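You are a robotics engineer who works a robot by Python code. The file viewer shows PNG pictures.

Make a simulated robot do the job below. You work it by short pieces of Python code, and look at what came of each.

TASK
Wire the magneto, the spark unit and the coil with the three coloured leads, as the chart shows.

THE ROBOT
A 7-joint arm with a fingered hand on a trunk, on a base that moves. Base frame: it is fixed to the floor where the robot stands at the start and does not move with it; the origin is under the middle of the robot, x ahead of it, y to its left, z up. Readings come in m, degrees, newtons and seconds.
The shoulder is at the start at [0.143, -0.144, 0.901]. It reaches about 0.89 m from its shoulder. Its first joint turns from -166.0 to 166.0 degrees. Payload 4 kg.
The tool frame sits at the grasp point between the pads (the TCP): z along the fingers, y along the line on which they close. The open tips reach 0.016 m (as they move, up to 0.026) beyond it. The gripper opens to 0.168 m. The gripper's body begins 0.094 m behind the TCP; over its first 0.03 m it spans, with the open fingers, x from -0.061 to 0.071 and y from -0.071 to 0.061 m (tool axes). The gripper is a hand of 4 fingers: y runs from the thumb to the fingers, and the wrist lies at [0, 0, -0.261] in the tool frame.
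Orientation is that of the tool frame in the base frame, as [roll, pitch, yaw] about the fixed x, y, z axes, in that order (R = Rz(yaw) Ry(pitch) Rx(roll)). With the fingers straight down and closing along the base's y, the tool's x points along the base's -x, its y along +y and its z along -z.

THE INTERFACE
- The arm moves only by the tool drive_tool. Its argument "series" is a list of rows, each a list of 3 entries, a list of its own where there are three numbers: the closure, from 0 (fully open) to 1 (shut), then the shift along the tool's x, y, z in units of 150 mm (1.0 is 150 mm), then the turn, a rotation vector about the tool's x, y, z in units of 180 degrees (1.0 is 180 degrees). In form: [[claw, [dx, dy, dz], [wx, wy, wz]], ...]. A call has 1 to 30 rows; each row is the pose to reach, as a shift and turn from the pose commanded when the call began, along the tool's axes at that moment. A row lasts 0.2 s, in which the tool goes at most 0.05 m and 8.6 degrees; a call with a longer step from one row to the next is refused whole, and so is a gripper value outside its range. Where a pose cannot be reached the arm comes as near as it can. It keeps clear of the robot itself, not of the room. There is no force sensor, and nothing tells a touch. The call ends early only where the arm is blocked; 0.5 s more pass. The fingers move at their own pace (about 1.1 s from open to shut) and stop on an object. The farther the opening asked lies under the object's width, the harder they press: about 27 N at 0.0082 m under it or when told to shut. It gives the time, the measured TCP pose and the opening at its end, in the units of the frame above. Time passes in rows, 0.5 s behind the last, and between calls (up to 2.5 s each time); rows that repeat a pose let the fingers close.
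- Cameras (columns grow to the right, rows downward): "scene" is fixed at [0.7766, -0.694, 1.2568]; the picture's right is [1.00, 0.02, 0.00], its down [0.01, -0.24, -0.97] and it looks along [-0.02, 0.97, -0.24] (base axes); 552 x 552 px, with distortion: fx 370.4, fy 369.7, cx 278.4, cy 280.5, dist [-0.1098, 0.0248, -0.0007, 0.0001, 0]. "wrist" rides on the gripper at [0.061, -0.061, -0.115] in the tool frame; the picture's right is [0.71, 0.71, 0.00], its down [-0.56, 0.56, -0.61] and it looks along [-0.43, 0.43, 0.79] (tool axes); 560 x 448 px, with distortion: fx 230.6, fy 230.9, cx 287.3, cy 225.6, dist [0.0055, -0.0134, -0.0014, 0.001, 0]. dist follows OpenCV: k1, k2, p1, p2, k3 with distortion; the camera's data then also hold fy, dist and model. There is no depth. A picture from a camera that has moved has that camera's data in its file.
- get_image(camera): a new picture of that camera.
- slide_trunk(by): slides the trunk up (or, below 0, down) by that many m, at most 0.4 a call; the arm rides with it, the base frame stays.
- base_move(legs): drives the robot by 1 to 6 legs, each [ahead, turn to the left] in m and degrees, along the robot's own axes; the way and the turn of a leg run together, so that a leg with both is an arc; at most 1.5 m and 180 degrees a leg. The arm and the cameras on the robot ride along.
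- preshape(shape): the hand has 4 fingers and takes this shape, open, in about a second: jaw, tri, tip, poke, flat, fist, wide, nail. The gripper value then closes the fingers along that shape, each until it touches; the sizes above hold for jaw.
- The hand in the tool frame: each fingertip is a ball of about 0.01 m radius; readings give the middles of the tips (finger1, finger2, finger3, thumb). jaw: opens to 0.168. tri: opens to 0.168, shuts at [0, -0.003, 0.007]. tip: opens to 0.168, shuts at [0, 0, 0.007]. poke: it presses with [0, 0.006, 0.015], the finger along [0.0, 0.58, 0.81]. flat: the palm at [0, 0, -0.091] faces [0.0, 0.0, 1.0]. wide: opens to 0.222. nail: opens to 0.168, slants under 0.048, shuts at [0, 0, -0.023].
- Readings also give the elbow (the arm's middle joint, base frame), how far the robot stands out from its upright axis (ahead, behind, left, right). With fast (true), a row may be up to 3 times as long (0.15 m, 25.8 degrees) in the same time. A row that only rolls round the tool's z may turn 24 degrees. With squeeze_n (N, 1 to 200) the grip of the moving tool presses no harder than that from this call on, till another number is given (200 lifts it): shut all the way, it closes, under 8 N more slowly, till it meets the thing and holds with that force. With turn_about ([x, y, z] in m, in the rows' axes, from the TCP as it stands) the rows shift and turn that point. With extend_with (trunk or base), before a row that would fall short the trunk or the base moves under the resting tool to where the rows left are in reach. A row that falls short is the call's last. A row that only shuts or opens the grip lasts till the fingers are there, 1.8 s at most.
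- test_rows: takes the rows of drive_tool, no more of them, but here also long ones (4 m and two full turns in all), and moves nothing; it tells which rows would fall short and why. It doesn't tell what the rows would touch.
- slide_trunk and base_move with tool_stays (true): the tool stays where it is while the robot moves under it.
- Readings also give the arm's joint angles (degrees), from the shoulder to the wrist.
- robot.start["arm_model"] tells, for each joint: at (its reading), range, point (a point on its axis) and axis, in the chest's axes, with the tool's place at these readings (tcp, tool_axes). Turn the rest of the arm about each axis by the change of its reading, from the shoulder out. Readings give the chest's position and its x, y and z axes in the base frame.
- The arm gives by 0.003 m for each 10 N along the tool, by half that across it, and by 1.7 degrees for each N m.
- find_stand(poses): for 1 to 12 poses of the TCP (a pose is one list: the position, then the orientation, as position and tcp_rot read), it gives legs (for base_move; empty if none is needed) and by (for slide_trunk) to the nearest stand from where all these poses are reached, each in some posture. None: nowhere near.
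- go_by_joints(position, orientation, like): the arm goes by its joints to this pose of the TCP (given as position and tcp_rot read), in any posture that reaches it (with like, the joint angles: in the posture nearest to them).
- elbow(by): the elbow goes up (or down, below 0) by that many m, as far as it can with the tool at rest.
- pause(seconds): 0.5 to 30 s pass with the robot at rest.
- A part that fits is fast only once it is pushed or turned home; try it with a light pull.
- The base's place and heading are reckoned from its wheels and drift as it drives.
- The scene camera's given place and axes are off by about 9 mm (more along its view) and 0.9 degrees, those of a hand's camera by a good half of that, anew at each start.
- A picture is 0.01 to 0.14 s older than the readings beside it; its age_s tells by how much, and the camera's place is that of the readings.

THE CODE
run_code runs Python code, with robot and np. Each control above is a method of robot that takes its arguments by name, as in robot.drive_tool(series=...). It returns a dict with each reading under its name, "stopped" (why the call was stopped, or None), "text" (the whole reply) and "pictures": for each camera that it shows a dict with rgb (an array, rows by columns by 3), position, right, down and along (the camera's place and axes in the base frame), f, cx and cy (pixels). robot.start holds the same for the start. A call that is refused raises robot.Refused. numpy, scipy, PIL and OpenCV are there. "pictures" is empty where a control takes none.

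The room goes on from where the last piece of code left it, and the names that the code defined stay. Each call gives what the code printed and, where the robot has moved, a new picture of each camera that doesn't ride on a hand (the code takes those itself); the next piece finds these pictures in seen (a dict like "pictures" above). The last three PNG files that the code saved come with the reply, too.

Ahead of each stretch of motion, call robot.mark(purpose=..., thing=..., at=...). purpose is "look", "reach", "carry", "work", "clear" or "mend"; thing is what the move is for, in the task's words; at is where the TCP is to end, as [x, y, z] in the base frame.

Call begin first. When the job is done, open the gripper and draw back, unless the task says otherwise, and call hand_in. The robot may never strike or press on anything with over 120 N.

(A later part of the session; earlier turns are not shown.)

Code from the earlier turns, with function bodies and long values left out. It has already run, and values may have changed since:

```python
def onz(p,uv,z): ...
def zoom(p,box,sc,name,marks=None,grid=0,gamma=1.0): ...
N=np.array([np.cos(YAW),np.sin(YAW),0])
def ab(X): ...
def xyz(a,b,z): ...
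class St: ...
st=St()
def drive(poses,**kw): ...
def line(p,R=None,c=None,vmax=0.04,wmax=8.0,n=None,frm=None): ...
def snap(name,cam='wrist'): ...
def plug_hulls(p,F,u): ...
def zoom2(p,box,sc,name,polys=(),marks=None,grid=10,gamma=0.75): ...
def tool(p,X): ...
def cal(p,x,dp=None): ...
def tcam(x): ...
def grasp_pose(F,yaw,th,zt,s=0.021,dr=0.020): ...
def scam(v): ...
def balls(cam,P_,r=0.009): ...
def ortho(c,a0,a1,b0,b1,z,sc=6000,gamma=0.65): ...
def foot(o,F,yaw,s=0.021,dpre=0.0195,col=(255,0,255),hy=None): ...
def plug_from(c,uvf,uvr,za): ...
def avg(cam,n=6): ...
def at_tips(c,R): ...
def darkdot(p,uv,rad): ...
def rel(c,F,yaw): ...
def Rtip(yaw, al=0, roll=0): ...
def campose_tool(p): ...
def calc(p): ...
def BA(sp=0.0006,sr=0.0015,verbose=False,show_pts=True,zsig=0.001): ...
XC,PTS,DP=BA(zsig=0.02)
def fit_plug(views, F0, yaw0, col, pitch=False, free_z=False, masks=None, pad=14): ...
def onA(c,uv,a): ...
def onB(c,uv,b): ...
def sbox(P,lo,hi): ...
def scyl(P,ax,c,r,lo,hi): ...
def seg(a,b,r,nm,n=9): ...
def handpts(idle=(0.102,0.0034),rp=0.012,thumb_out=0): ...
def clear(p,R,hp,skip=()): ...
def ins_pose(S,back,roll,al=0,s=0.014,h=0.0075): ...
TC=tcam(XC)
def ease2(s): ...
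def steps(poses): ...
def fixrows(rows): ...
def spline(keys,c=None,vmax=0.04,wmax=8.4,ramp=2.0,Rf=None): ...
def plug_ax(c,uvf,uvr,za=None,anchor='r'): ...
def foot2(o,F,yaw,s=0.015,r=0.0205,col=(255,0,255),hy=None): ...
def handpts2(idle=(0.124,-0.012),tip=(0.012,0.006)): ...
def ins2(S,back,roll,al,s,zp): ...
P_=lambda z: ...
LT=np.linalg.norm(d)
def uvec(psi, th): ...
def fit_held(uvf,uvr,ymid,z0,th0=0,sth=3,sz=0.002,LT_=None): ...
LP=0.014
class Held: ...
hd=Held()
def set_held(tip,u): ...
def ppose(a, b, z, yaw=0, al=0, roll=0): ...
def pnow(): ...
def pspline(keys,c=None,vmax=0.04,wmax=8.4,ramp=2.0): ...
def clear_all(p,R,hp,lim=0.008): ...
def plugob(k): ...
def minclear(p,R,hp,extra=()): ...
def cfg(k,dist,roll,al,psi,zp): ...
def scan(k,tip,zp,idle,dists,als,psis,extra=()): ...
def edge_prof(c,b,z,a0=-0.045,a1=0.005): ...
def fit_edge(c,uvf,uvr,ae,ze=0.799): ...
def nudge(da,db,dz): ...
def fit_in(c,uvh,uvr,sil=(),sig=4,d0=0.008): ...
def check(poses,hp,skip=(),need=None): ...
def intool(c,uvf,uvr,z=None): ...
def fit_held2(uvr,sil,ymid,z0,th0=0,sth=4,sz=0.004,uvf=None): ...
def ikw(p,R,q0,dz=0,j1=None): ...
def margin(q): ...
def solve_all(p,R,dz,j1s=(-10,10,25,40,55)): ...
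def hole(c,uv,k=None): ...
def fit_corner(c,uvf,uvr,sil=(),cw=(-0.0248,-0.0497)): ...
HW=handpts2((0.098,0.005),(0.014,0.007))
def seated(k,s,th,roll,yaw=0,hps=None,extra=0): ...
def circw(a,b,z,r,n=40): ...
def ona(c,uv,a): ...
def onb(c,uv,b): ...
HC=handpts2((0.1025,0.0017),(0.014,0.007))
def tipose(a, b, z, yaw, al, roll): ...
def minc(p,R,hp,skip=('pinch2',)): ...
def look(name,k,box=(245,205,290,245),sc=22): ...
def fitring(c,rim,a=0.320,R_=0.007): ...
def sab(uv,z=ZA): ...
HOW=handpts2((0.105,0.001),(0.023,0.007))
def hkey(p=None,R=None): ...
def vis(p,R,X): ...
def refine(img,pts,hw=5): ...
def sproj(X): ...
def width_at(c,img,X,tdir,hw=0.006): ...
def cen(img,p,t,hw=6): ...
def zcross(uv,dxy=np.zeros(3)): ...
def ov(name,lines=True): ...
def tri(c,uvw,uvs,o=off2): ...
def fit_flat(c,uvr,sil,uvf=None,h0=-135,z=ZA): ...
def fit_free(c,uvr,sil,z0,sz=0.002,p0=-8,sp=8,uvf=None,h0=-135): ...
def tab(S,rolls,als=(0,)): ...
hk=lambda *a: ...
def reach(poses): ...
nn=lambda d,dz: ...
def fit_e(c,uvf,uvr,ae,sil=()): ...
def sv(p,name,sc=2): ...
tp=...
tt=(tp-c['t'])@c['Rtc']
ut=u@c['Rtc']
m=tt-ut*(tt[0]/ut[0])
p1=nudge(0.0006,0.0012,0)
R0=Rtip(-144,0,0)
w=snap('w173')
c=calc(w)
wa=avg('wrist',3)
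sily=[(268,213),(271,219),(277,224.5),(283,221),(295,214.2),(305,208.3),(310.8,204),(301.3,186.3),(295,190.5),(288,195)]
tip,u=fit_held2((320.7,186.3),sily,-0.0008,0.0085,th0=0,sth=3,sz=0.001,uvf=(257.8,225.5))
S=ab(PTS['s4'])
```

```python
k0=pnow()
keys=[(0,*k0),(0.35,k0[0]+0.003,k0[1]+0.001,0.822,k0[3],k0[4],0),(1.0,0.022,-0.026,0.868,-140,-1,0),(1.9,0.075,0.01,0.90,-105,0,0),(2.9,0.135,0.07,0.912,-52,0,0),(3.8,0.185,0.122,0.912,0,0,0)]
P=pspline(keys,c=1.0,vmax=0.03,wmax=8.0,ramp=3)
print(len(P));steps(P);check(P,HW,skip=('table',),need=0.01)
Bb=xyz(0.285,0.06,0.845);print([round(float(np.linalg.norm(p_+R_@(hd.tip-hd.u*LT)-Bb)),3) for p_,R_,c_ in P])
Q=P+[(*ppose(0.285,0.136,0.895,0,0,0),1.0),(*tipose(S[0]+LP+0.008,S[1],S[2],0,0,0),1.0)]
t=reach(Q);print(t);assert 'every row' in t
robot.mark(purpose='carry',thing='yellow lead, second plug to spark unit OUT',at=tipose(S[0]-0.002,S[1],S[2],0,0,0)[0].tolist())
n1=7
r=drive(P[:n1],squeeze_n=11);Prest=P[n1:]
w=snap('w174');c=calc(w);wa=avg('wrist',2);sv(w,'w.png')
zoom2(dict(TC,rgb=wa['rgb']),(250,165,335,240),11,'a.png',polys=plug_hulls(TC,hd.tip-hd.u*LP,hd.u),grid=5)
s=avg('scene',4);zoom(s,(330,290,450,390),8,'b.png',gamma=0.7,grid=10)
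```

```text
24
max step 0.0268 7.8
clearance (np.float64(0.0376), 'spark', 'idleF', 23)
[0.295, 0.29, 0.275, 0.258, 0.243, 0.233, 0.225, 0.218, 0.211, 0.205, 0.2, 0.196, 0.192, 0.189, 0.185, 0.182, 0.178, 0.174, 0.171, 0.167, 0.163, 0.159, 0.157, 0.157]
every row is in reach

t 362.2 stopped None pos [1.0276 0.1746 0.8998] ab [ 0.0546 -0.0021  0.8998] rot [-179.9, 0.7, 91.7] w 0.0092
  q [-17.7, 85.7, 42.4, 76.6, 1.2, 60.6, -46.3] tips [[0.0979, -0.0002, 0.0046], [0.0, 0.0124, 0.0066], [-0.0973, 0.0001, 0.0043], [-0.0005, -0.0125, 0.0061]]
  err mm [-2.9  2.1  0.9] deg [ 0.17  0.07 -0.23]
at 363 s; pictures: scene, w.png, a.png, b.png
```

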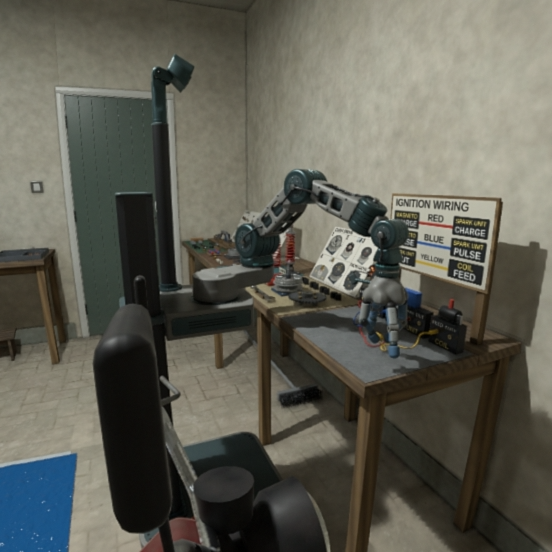

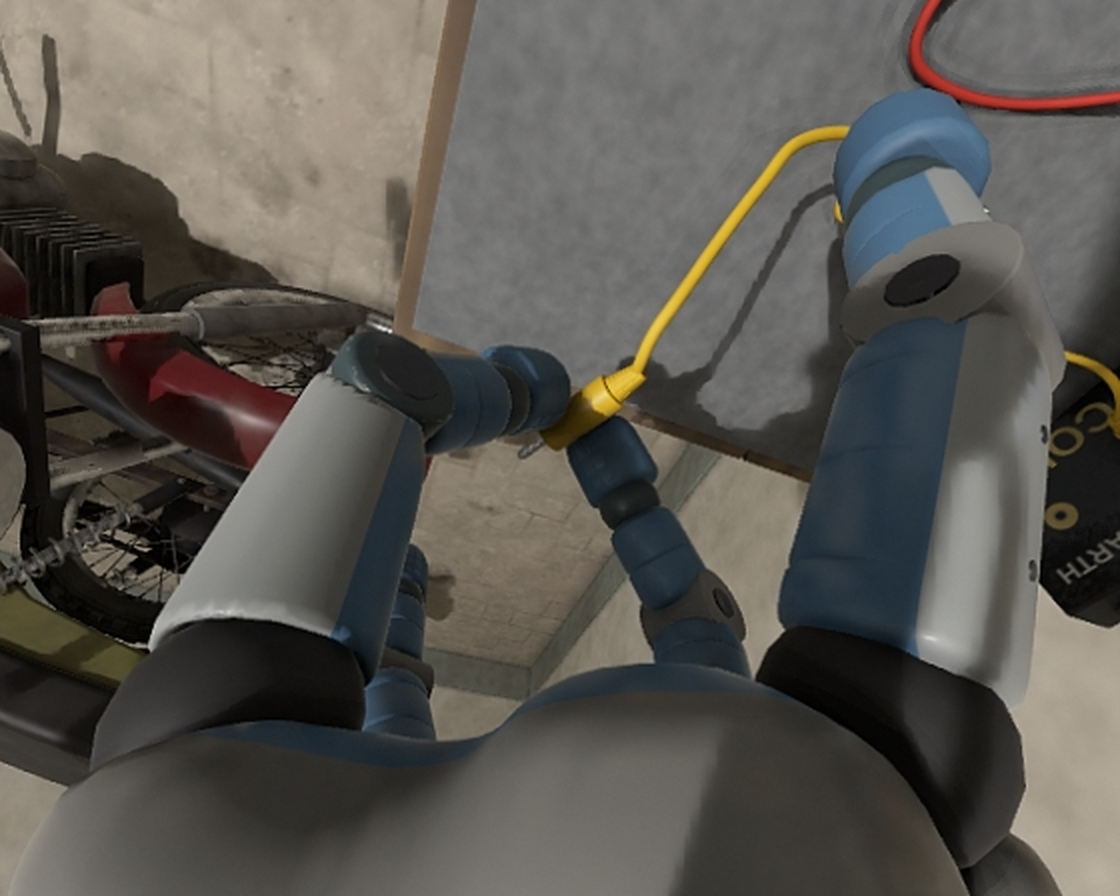

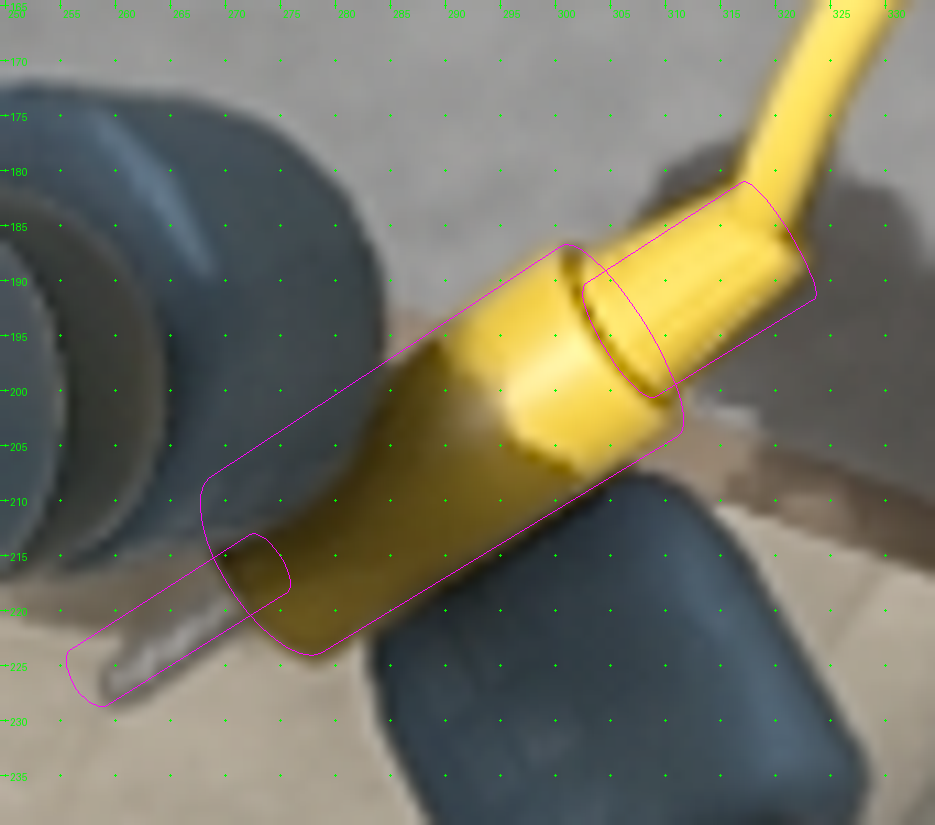

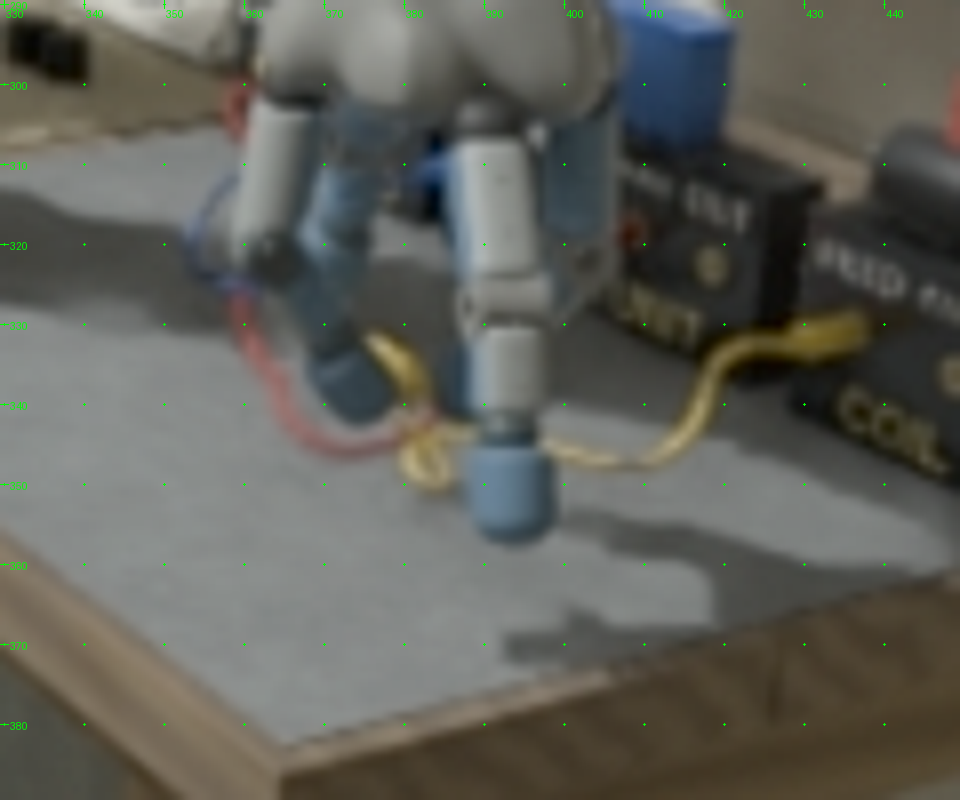

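```python
sily=[(269.5,215),(272.5,220.5),(278,224.8),(283,222.2),(295,214.3),(305,207),(310.5,202.8),(300.7,186.3),(295,190.3),(289,194.8),(285,198)]
tip,u=fit_held2((319.5,185),sily,-0.0001,0.008,th0=0,sth=4,sz=0.001,uvf=(259.3,227.3));set_held(tip,u)
zoom2(dict(TC,rgb=wa['rgb']),(250,165,335,240),11,'a.png',polys=plug_hulls(TC,tip-u*LP,u))
tab(S,(-4,-2,0,2),(0,))
print(pnow())
```

```text
tip [-21.8  -1.9   8.1] yaw -4.6 pitch 0.2 at pinch [ 0.  -0.1  8.2] s 7.9 res [-0.4 -0.1  0.3 -0.5 -0.8  0.3 -0.4  0.4  1.3 -0.5  0.3  0.4  0.9 -0.1  0.2  0.1  0.1  0.9] sd [0.3 0.4 0.7 0.9 1.5]
0 -4 pre {'box/idleF': 7.0, 's3p/pinch2': 7.5} {'box/idleF': 6.8, 's3p/pinch2': 7.5} seat {'coil/pinch1': -1.9, 'coil/pinch2': -0.4, 'spark/pinch1': -0.3, 'spark/pinch2': -5.2, 's3p/pinch2': 7.5}
0 -2 pre {} {} seat {'coil/pinch1': -3.9, 'coil/pinch2': -2.4, 'spark/pinch1': -0.1, 'spark/pinch2': -5.2, 'brk/pinch1': 7.1}
0 0 pre {} {} seat {'coil/pinch1': -5.9, 'coil/pinch2': -4.4, 'spark/pinch1': 0.3, 'spark/pinch2': -5.2, 'brk/pinch1': 6.1, 'brk/pinch2': 7.6}
0 2 pre {} {} seat {'coil/pinch1': -7.4, 'coil/pinch2': -5.9, 'spark/pinch1': 1.0, 'spark/pinch2': -5.1, 'brk/pinch1': 5.1, 'brk/pinch2': 6.6}
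[np.float64(0.056193698579692246), np.float64(-0.005294372257646651), np.float64(0.8907132716324564), np.float64(-117.08382205291939), np.float64(1.1092863018608965), np.float64(0.0)]
at 363 s; pictures: a.png
```

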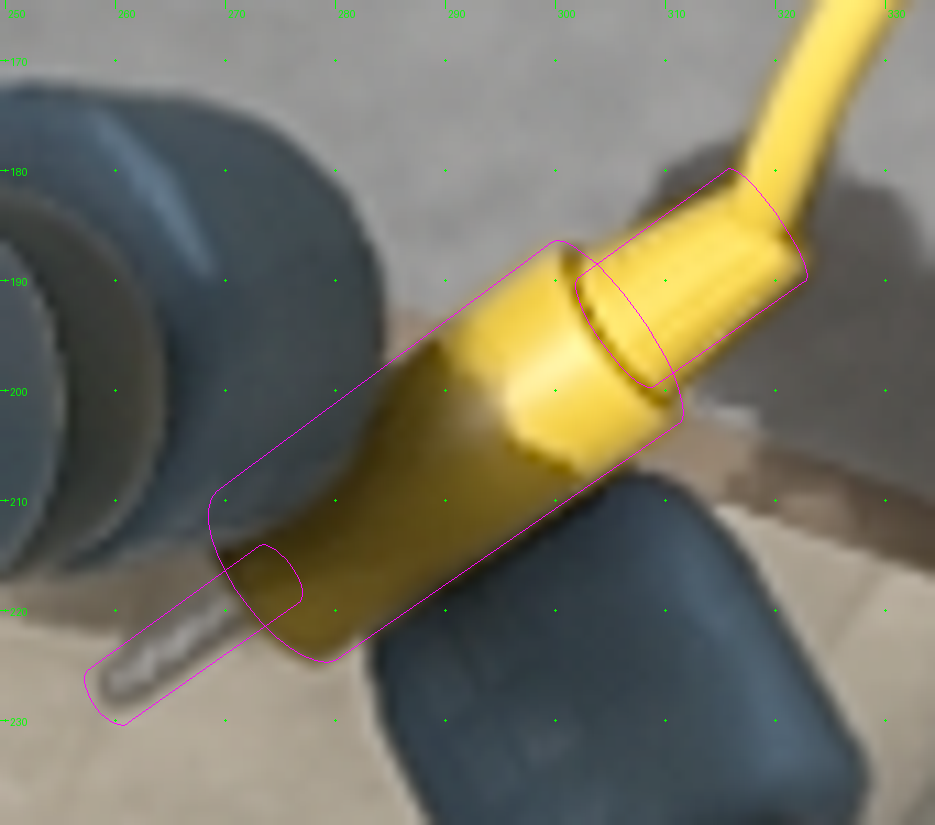

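```python
k0=pnow();ro=-1.5
Hk=np.array([0.3199,S[1]+0.0003,S[2]+0.0003])
apre=S[0]-hd.L-0.002
keys=[(0,*k0),(1,0.11,0.045,0.908,-72,0,0),(2,0.165,0.10,0.913,-22,0,-0.5),(2.6,0.205,0.128,0.912,-2,0,-1),(3.2,0.25,0.1345,0.906,0,0,ro),(3.8,0.281,0.135,0.893,0,-0.5,ro),(4.4,0.291,0.135,0.871,0,-1,ro),(5,apre,0.135,0.8462,0,-0.5,ro)]
P=pspline(keys,c=1.0,vmax=0.022,wmax=8.2,ramp=2.5)
print(len(P),apre);steps(P)
check(P,HW);check(P,HC)
for p in P[-11:]: print(np.round(ab(p[0]+p[1]@hd.tip),4),clear_all(p[0],p[1],HW,0.01))
print(reach(P))
```

```text
24 0.2960773675085312
max step 0.0212 7.8
clearance (np.float64(0.0074), 'spark', 'idleF', 19)
clearance (np.float64(0.0088), 'coil', 'pinch1', 23)
[0.1895 0.096  0.913 ] {}
[0.2014 0.1084 0.9128] {}
[0.215  0.1209 0.9124] {}
[0.2343 0.1291 0.9115] {}
[0.2551 0.133  0.9091] {}
[0.2758 0.1346 0.905 ] {}
[0.2958 0.1349 0.8978] {'spark/idleF': 9.2}
[0.3092 0.135  0.8819] {}
[0.315  0.135  0.8626] {}
[0.3174 0.135  0.8502] {}
[0.3179 0.135  0.846 ] {'coil/pinch1': 8.8}
every row is in reach
at 363 s; pictures: scene
```

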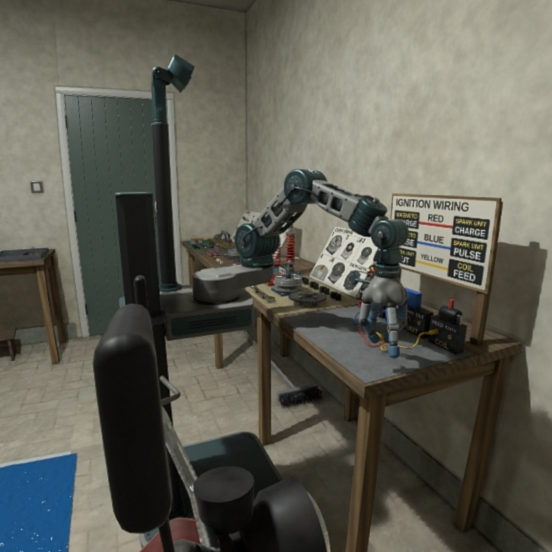

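```python
keys[4]=(3.2,0.25,0.1345,0.908,0,0,ro);keys[5]=(3.8,0.282,0.135,0.896,0,-0.5,ro);keys[7]=(5,apre-0.0005,0.135,0.8462,0,-0.5,ro)
P=pspline(keys,c=1.0,vmax=0.021,wmax=8.2,ramp=2.5);print(len(P))
check(P,HW,need=0.007)
r=drive(P)
w,c,wa=look('w175','s4',box=(240,205,285,245))
sv(wa,'w.png')
```

```text
24
clearance (np.float64(0.0092), 'coil', 'pinch1', 23)
t 367.8 stopped None pos [1.1895 0.4008 0.8551] ab [0.2955 0.137  0.8551] rot [-178.7, -1.0, -151.4] w 0.0083
  q [-17.8, 52.5, 57.2, 59.6, 3.6, 63.0, -132.2] tips [[0.1019, 0.0011, 0.0028], [0.0008, 0.0122, 0.0067], [-0.1016, -0.0001, 0.0035], [-0.0002, -0.0138, 0.0054]]
  err mm [-0.8  1.4  0.7] deg [ 0.06  0.19 -0.4 ]
pin [0.317  0.1367 0.8462] cmd pin [0.3174 0.135  0.846 ]
at 368 s; pictures: scene, a.png, b.png, w.png
```

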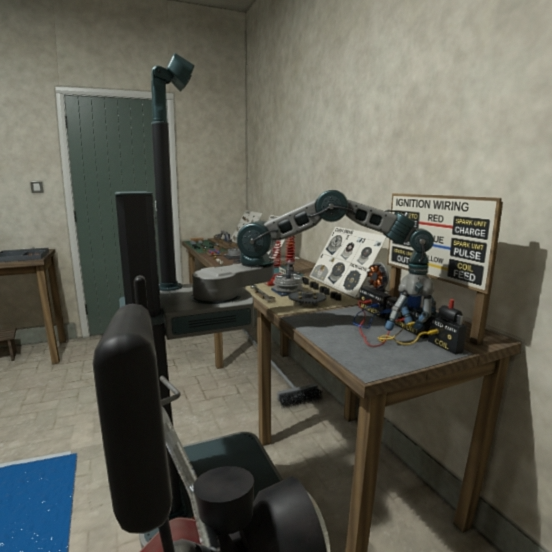

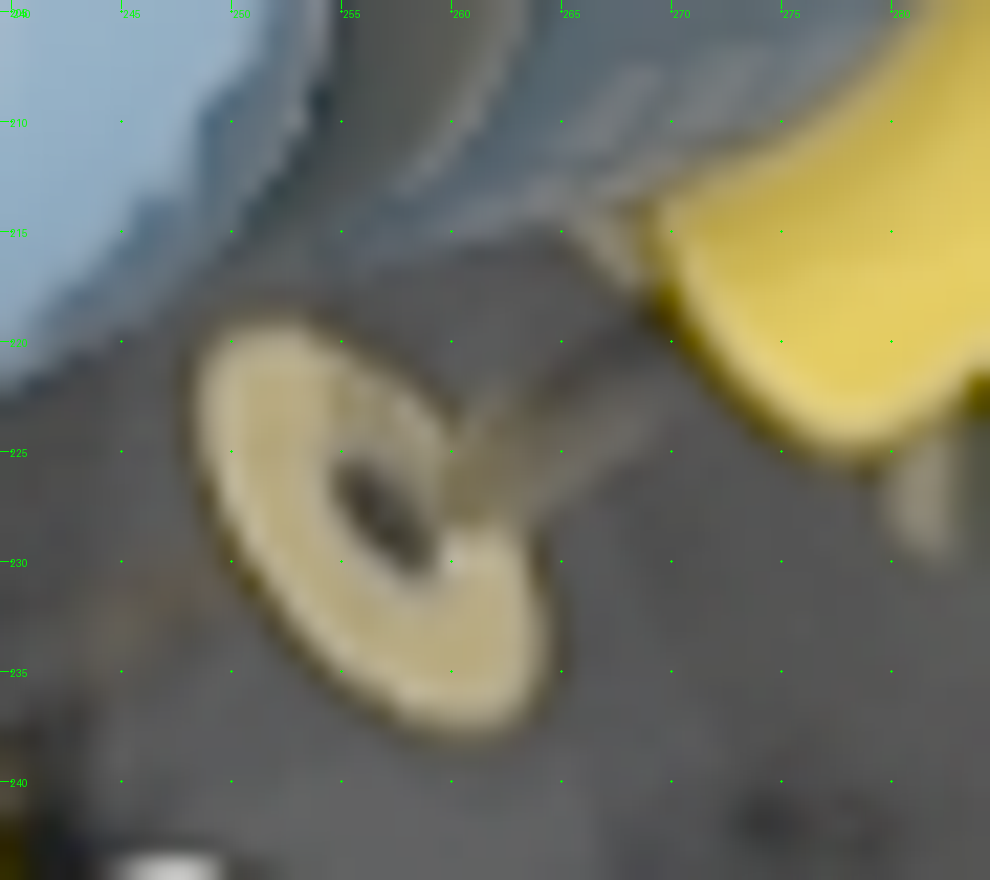

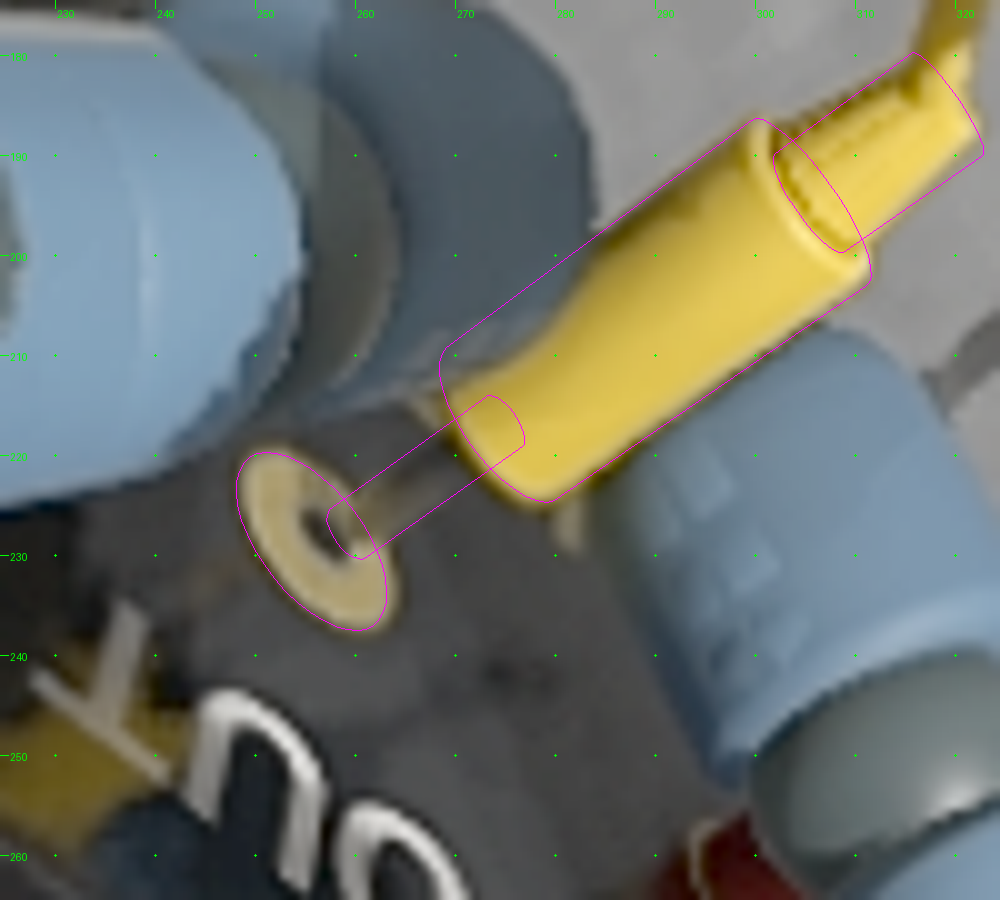

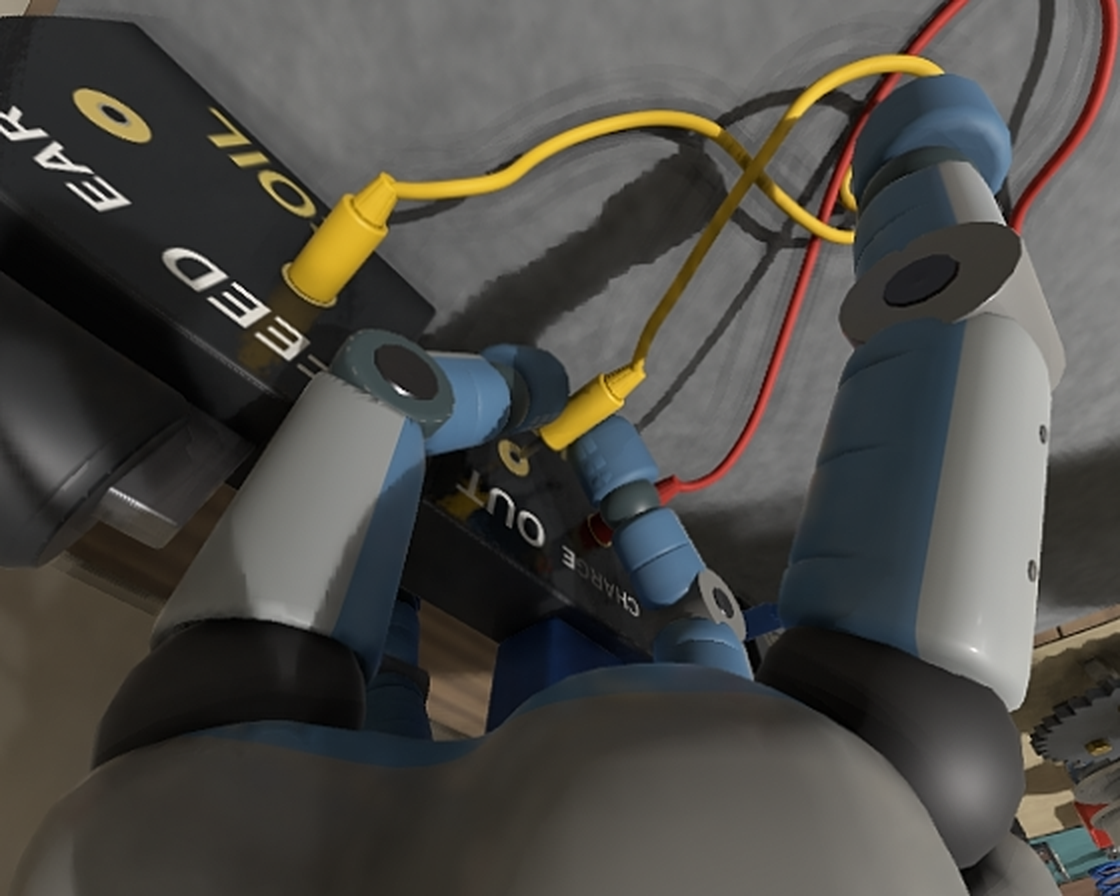

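```python
Hw=ab(ona(c,(256.7,228.3),0.3199));print(Hw,ab(onz(c,(256.7,228.3),0.8448)))
tipw=ab(c['t']+c['Rtc']@hd.tip);dl=Hw-tipw;print(dl)
Hk=Hw.copy()
tgt=nudge(0.0022,float(np.clip(dl[1],-0.001,0.001)),float(np.clip(dl[2],-0.001,0.001)))
robot.mark(purpose='work',thing='yellow plug into the spark unit OUT socket',at=[float(x) for x in tgt])
r=drive(line(tgt,n=2))
w,c,wa=look('w176','s4',box=(240,205,285,245))
```

```text
[0.3199 0.1368 0.8441] [0.3195 0.1365 0.8448]
[ 0.0029  0.0001 -0.0021]
t 368.5 stopped None pos [1.1911 0.4002 0.8534] ab [0.2967 0.1358 0.8534] rot [-178.7, -1.0, -151.4] w 0.0083
  q [-17.6, 52.2, 57.5, 59.4, 3.6, 63.0, -132.1] tips [[0.1019, 0.0011, 0.0028], [0.0008, 0.0122, 0.0067], [-0.1016, -0.0001, 0.0035], [-0.0002, -0.0138, 0.0054]]
  err mm [-1.2 -0.2  0. ] deg [ 0.06  0.19 -0.4 ]
pin [0.3184 0.1359 0.8454] cmd pin [0.3196 0.1351 0.845 ]
at 369 s; pictures: scene, a.png, b.png
```

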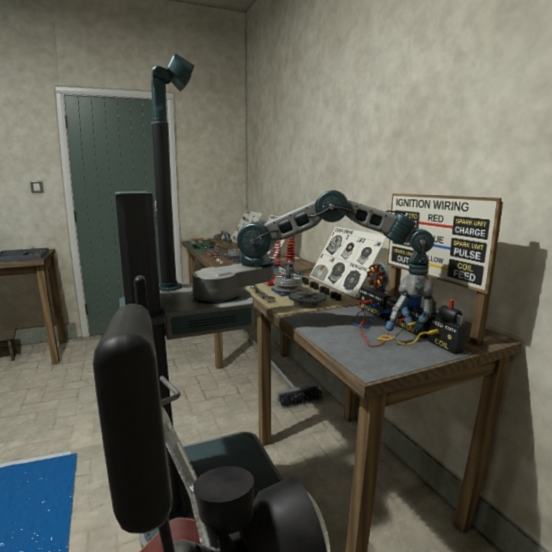

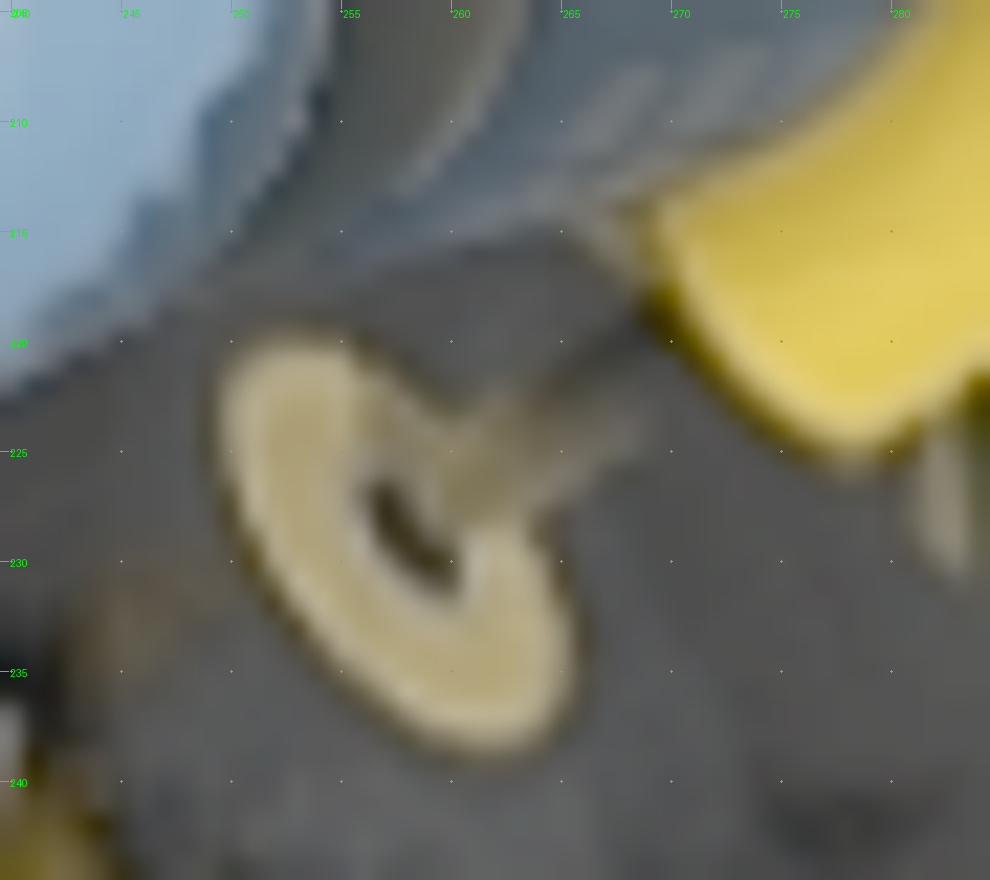

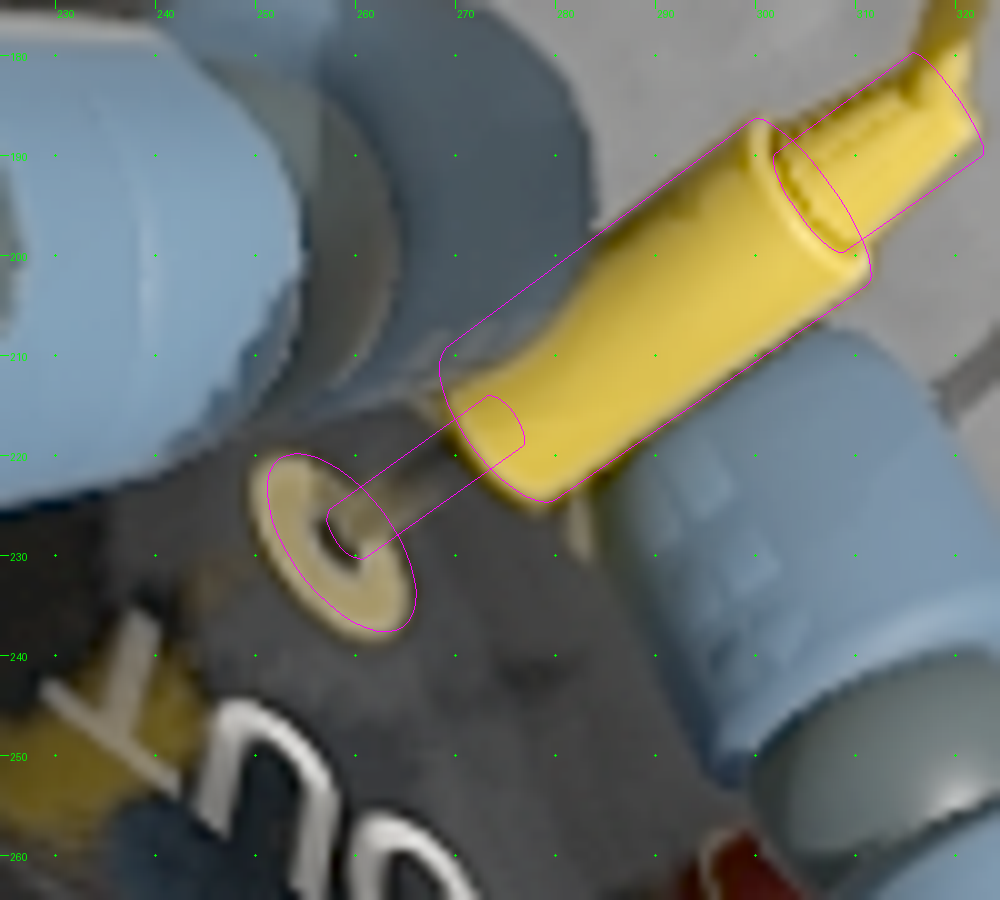

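```python
tgt=nudge(0.0115,0.0003,0.0002)
r=drive(line(tgt,n=5),squeeze_n=14)
w,c,wa=look('w177','s4',box=(245,205,290,245))
print(clear_all(c['t'],c['Rtc'],HC,0.012))
```

```text
t 370.0 stopped None pos [1.1983 0.4042 0.8539] ab [0.3049 0.1364 0.8539] rot [-178.7, -1.2, -151.5] w 0.0087
  q [-15.8, 49.4, 58.8, 57.0, 4.0, 64.3, -131.1] tips [[0.0967, -0.0005, 0.0049], [-0.0002, 0.0122, 0.0061], [-0.097, 0.0005, 0.005], [-0.0001, -0.0133, 0.0066]]
  err mm [-4.4 -1.2  0.3] deg [-0.04  0.37 -0.5 ]
pin [0.327  0.136  0.8457] cmd pin [0.3311 0.1354 0.8452]
{'coil/pinch1': 1.1, 'coil/pinch2': 2.6, 'spark/pinch1': 6.0, 'spark/pinch2': 1.8, 'box/palm': 11.7, 's3p/pinch2': 9.3}
at 370 s; pictures: scene, a.png, b.png
```

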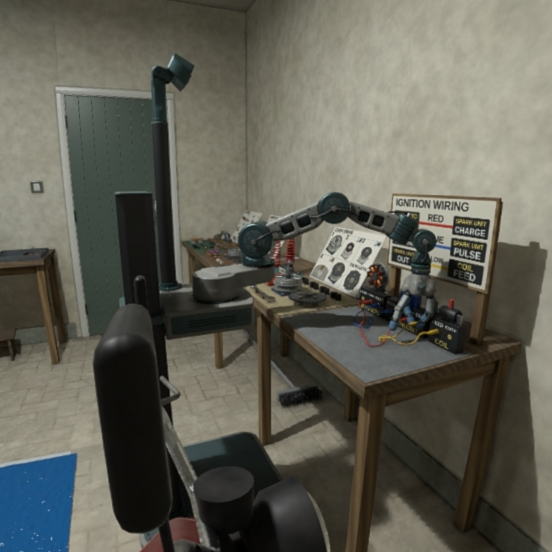

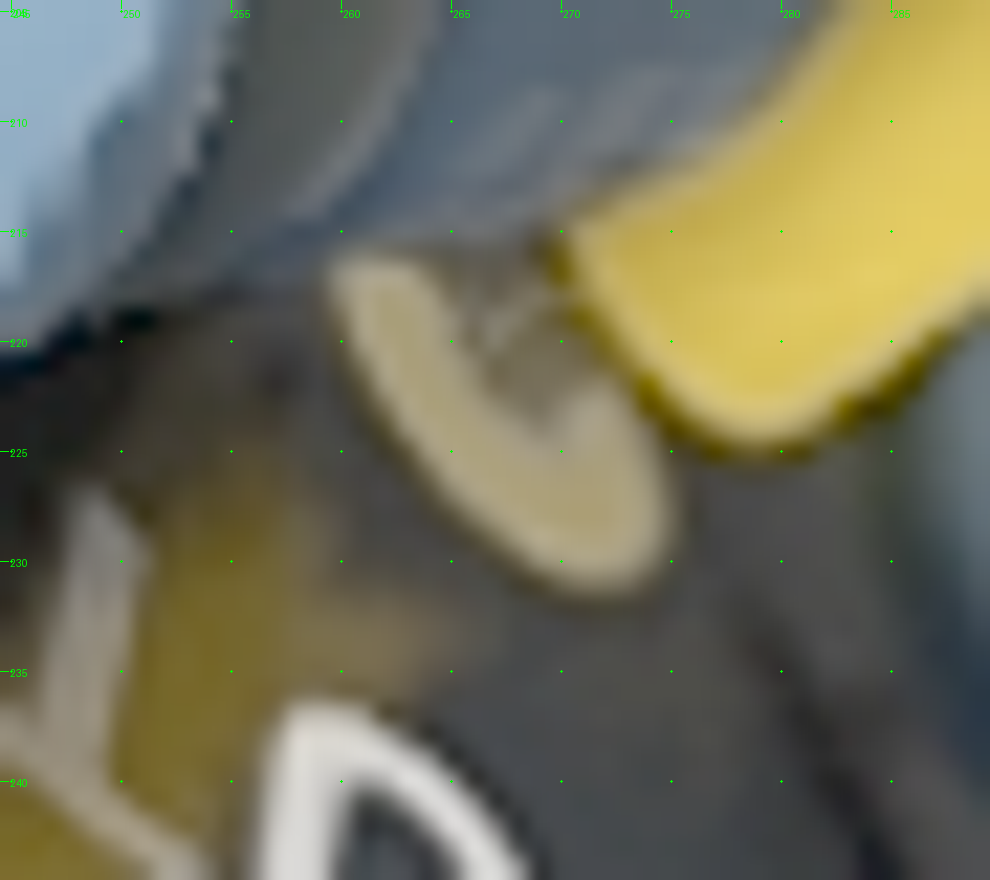

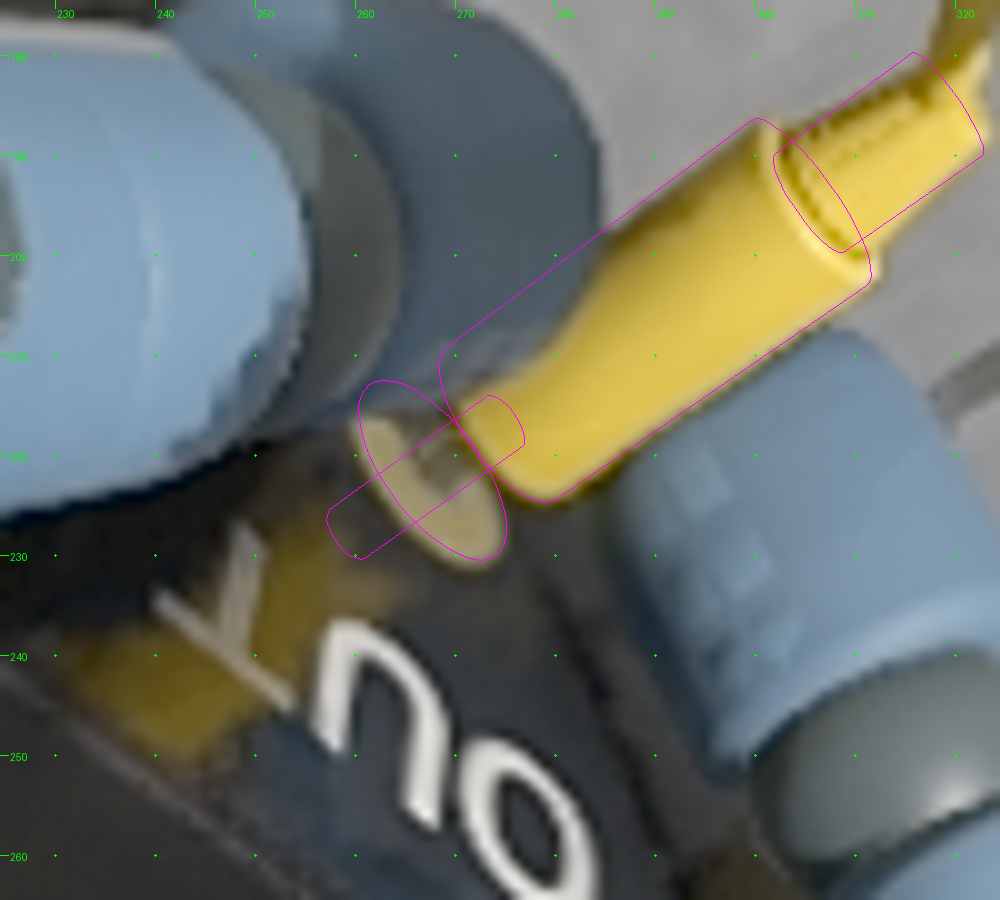

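```python
k=hkey();print(np.round(k,4))
R1=Rtip(k[3]-2.5,k[4],k[5])
pa=nudge(-0.0028,0.0002,0);pb=nudge(-0.004,0.0002,0);pc=nudge(-0.005,0.0002,0);p3=nudge(-0.0115,0.0002,0)
print(clear_all(pb-0.0015*N,st.R,HOW,0.008))
print('seat',clear_all(xyz(0.3032,0.136,0.8539),R1,HC,0.008))
P=[(pa,st.R,1.0),(pb,st.R,0.885),(pc,st.R,0.885)]+line(p3,R1,c=0.885,n=3,frm=(pc,st.R,0.885))
robot.mark(purpose='reach',thing='yellow plug, a grip farther back to push it home',at=[float(x) for x in p3])
r=drive(P,squeeze_n=12)
w=snap('w178');c=calc(w);wa=avg('wrist',4)
zoom2(wa,(240,160,340,245),10,'b.png',gamma=0.6,grid=5)
```

```text
[ 0.3094  0.1357  0.8536  4.6146 -0.859  -1.4453]
{'coil/pinch1': 1.2, 'coil/pinch2': 1.1, 'spark/pinch2': 3.1, 's3p/pinch2': 2.7}
seat {'coil/pinch1': 4.1, 'coil/pinch2': 5.6, 'spark/pinch1': 6.5, 'spark/pinch2': 4.9}
t 371.7 stopped None pos [1.1898 0.4014 0.8546] ab [0.296  0.1374 0.8546] rot [-178.6, -1.0, -153.9] w 0.0196
  q [-17.5, 52.0, 57.4, 59.6, 3.6, 62.9, -129.5] tips [[0.1193, -0.0003, -0.009], [0.0003, 0.0184, 0.0062], [-0.1232, -0.0001, -0.0128], [0.0001, -0.0192, 0.0074]]
  err mm [-2.3  0.5  1. ] deg [-0.02  0.15 -0.39]
at 372 s; pictures: scene, b.png
```

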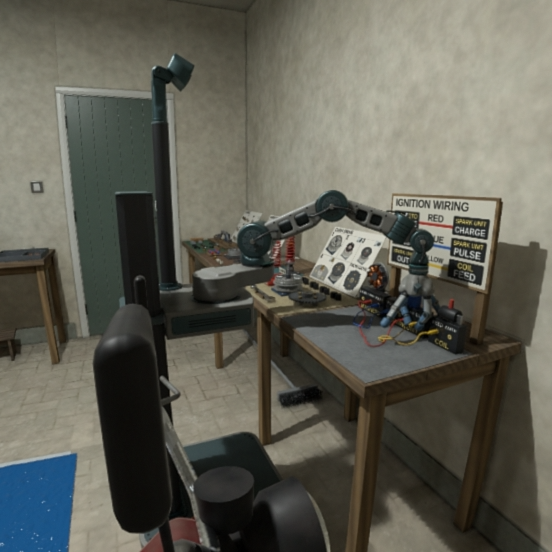

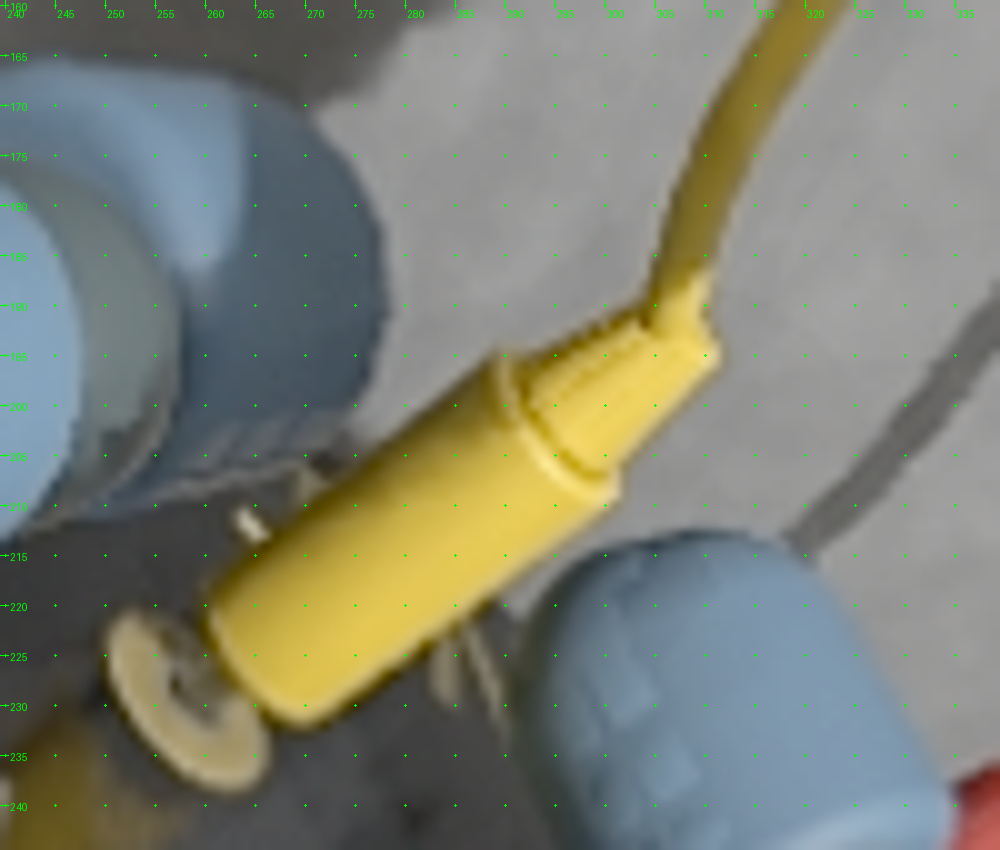

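```python
tg=nudge(0,0,-0.0006)
r=drive([(tg,st.R,1.0)],squeeze_n=13)
w=snap('w179');c=calc(w);wa=avg('wrist',2)
zoom2(wa,(240,160,340,245),10,'a.png',gamma=0.6,grid=5)
```

```text
t 373.0 stopped None pos [1.1899 0.4011 0.8544] ab [0.296  0.1371 0.8544] rot [-178.6, -1.0, -153.9] w 0.0093
  q [-17.4, 52.0, 57.4, 59.6, 3.6, 62.9, -129.5] tips [[0.1162, 0.0, -0.0052], [-0.0002, 0.0137, 0.0062], [-0.1153, 0.0002, -0.0052], [-0.0008, -0.0116, 0.0061]]
  err mm [-2.2  0.2  1.4] deg [-0.02  0.15 -0.39]
at 373 s; pictures: scene, a.png
```

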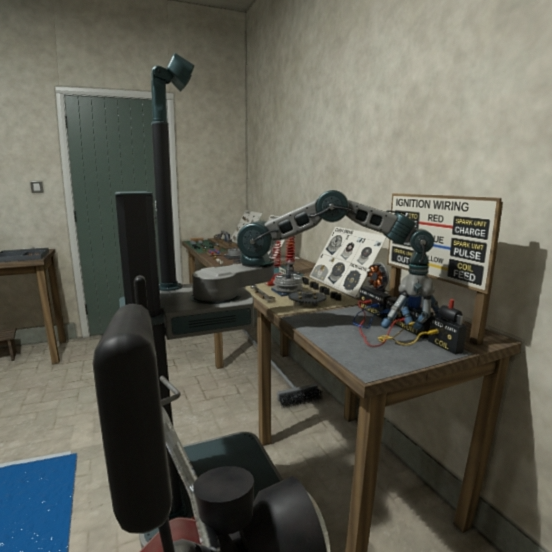

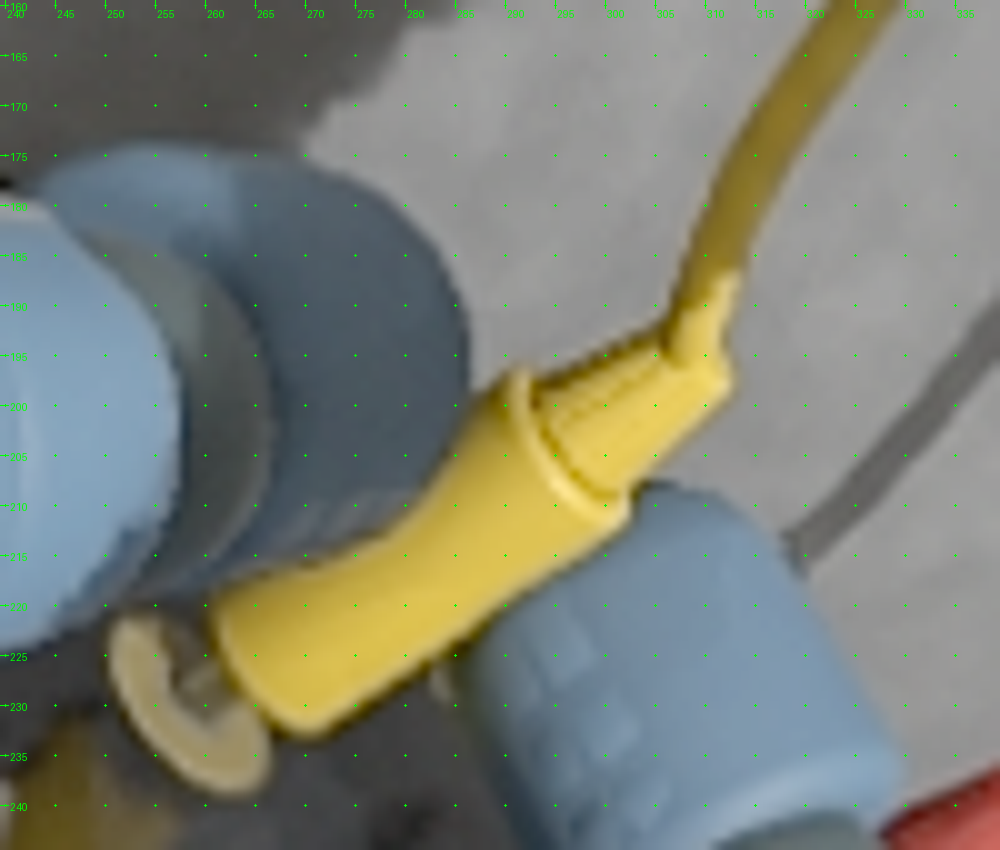

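```python
tgt=nudge(0.0137,-0.0008,0)
robot.mark(purpose='work',thing='yellow plug home in the spark unit OUT socket',at=[float(x) for x in tgt])
r=drive(line(tgt,n=5),squeeze_n=17)
w=snap('w180');c=calc(w);wa=avg('wrist',6)
zoom2(wa,(240,160,340,245),10,'b.png',gamma=0.6,grid=5)
zoom2(wa,(250,205,295,245),22,'a.png',gamma=0.6,grid=5)
print(clear_all(c['t'],c['Rtc'],HC,0.012))
```

```text
t 374.3 stopped None pos [1.1977 0.4031 0.852 ] ab [0.3039 0.1357 0.852 ] rot [-178.9, -1.4, -154.1] w 0.0092
  q [-15.4, 49.0, 59.1, 55.9, 4.3, 65.6, -129.0] tips [[0.0975, 0.0002, 0.0049], [-0.0002, 0.0137, 0.0062], [-0.099, 0.0013, 0.0046], [-0.0008, -0.0116, 0.0061]]
  err mm [-7.2 -2.7 -1. ] deg [ 0.07  0.64 -0.6 ]
{'coil/pinch1': 2.6, 'coil/pinch2': 4.1, 'spark/pinch1': 4.6, 'spark/pinch2': 4.2, 'box/palm': 9.9, 's3p/pinch2': 8.5}
at 374 s; pictures: scene, b.png, a.png
```

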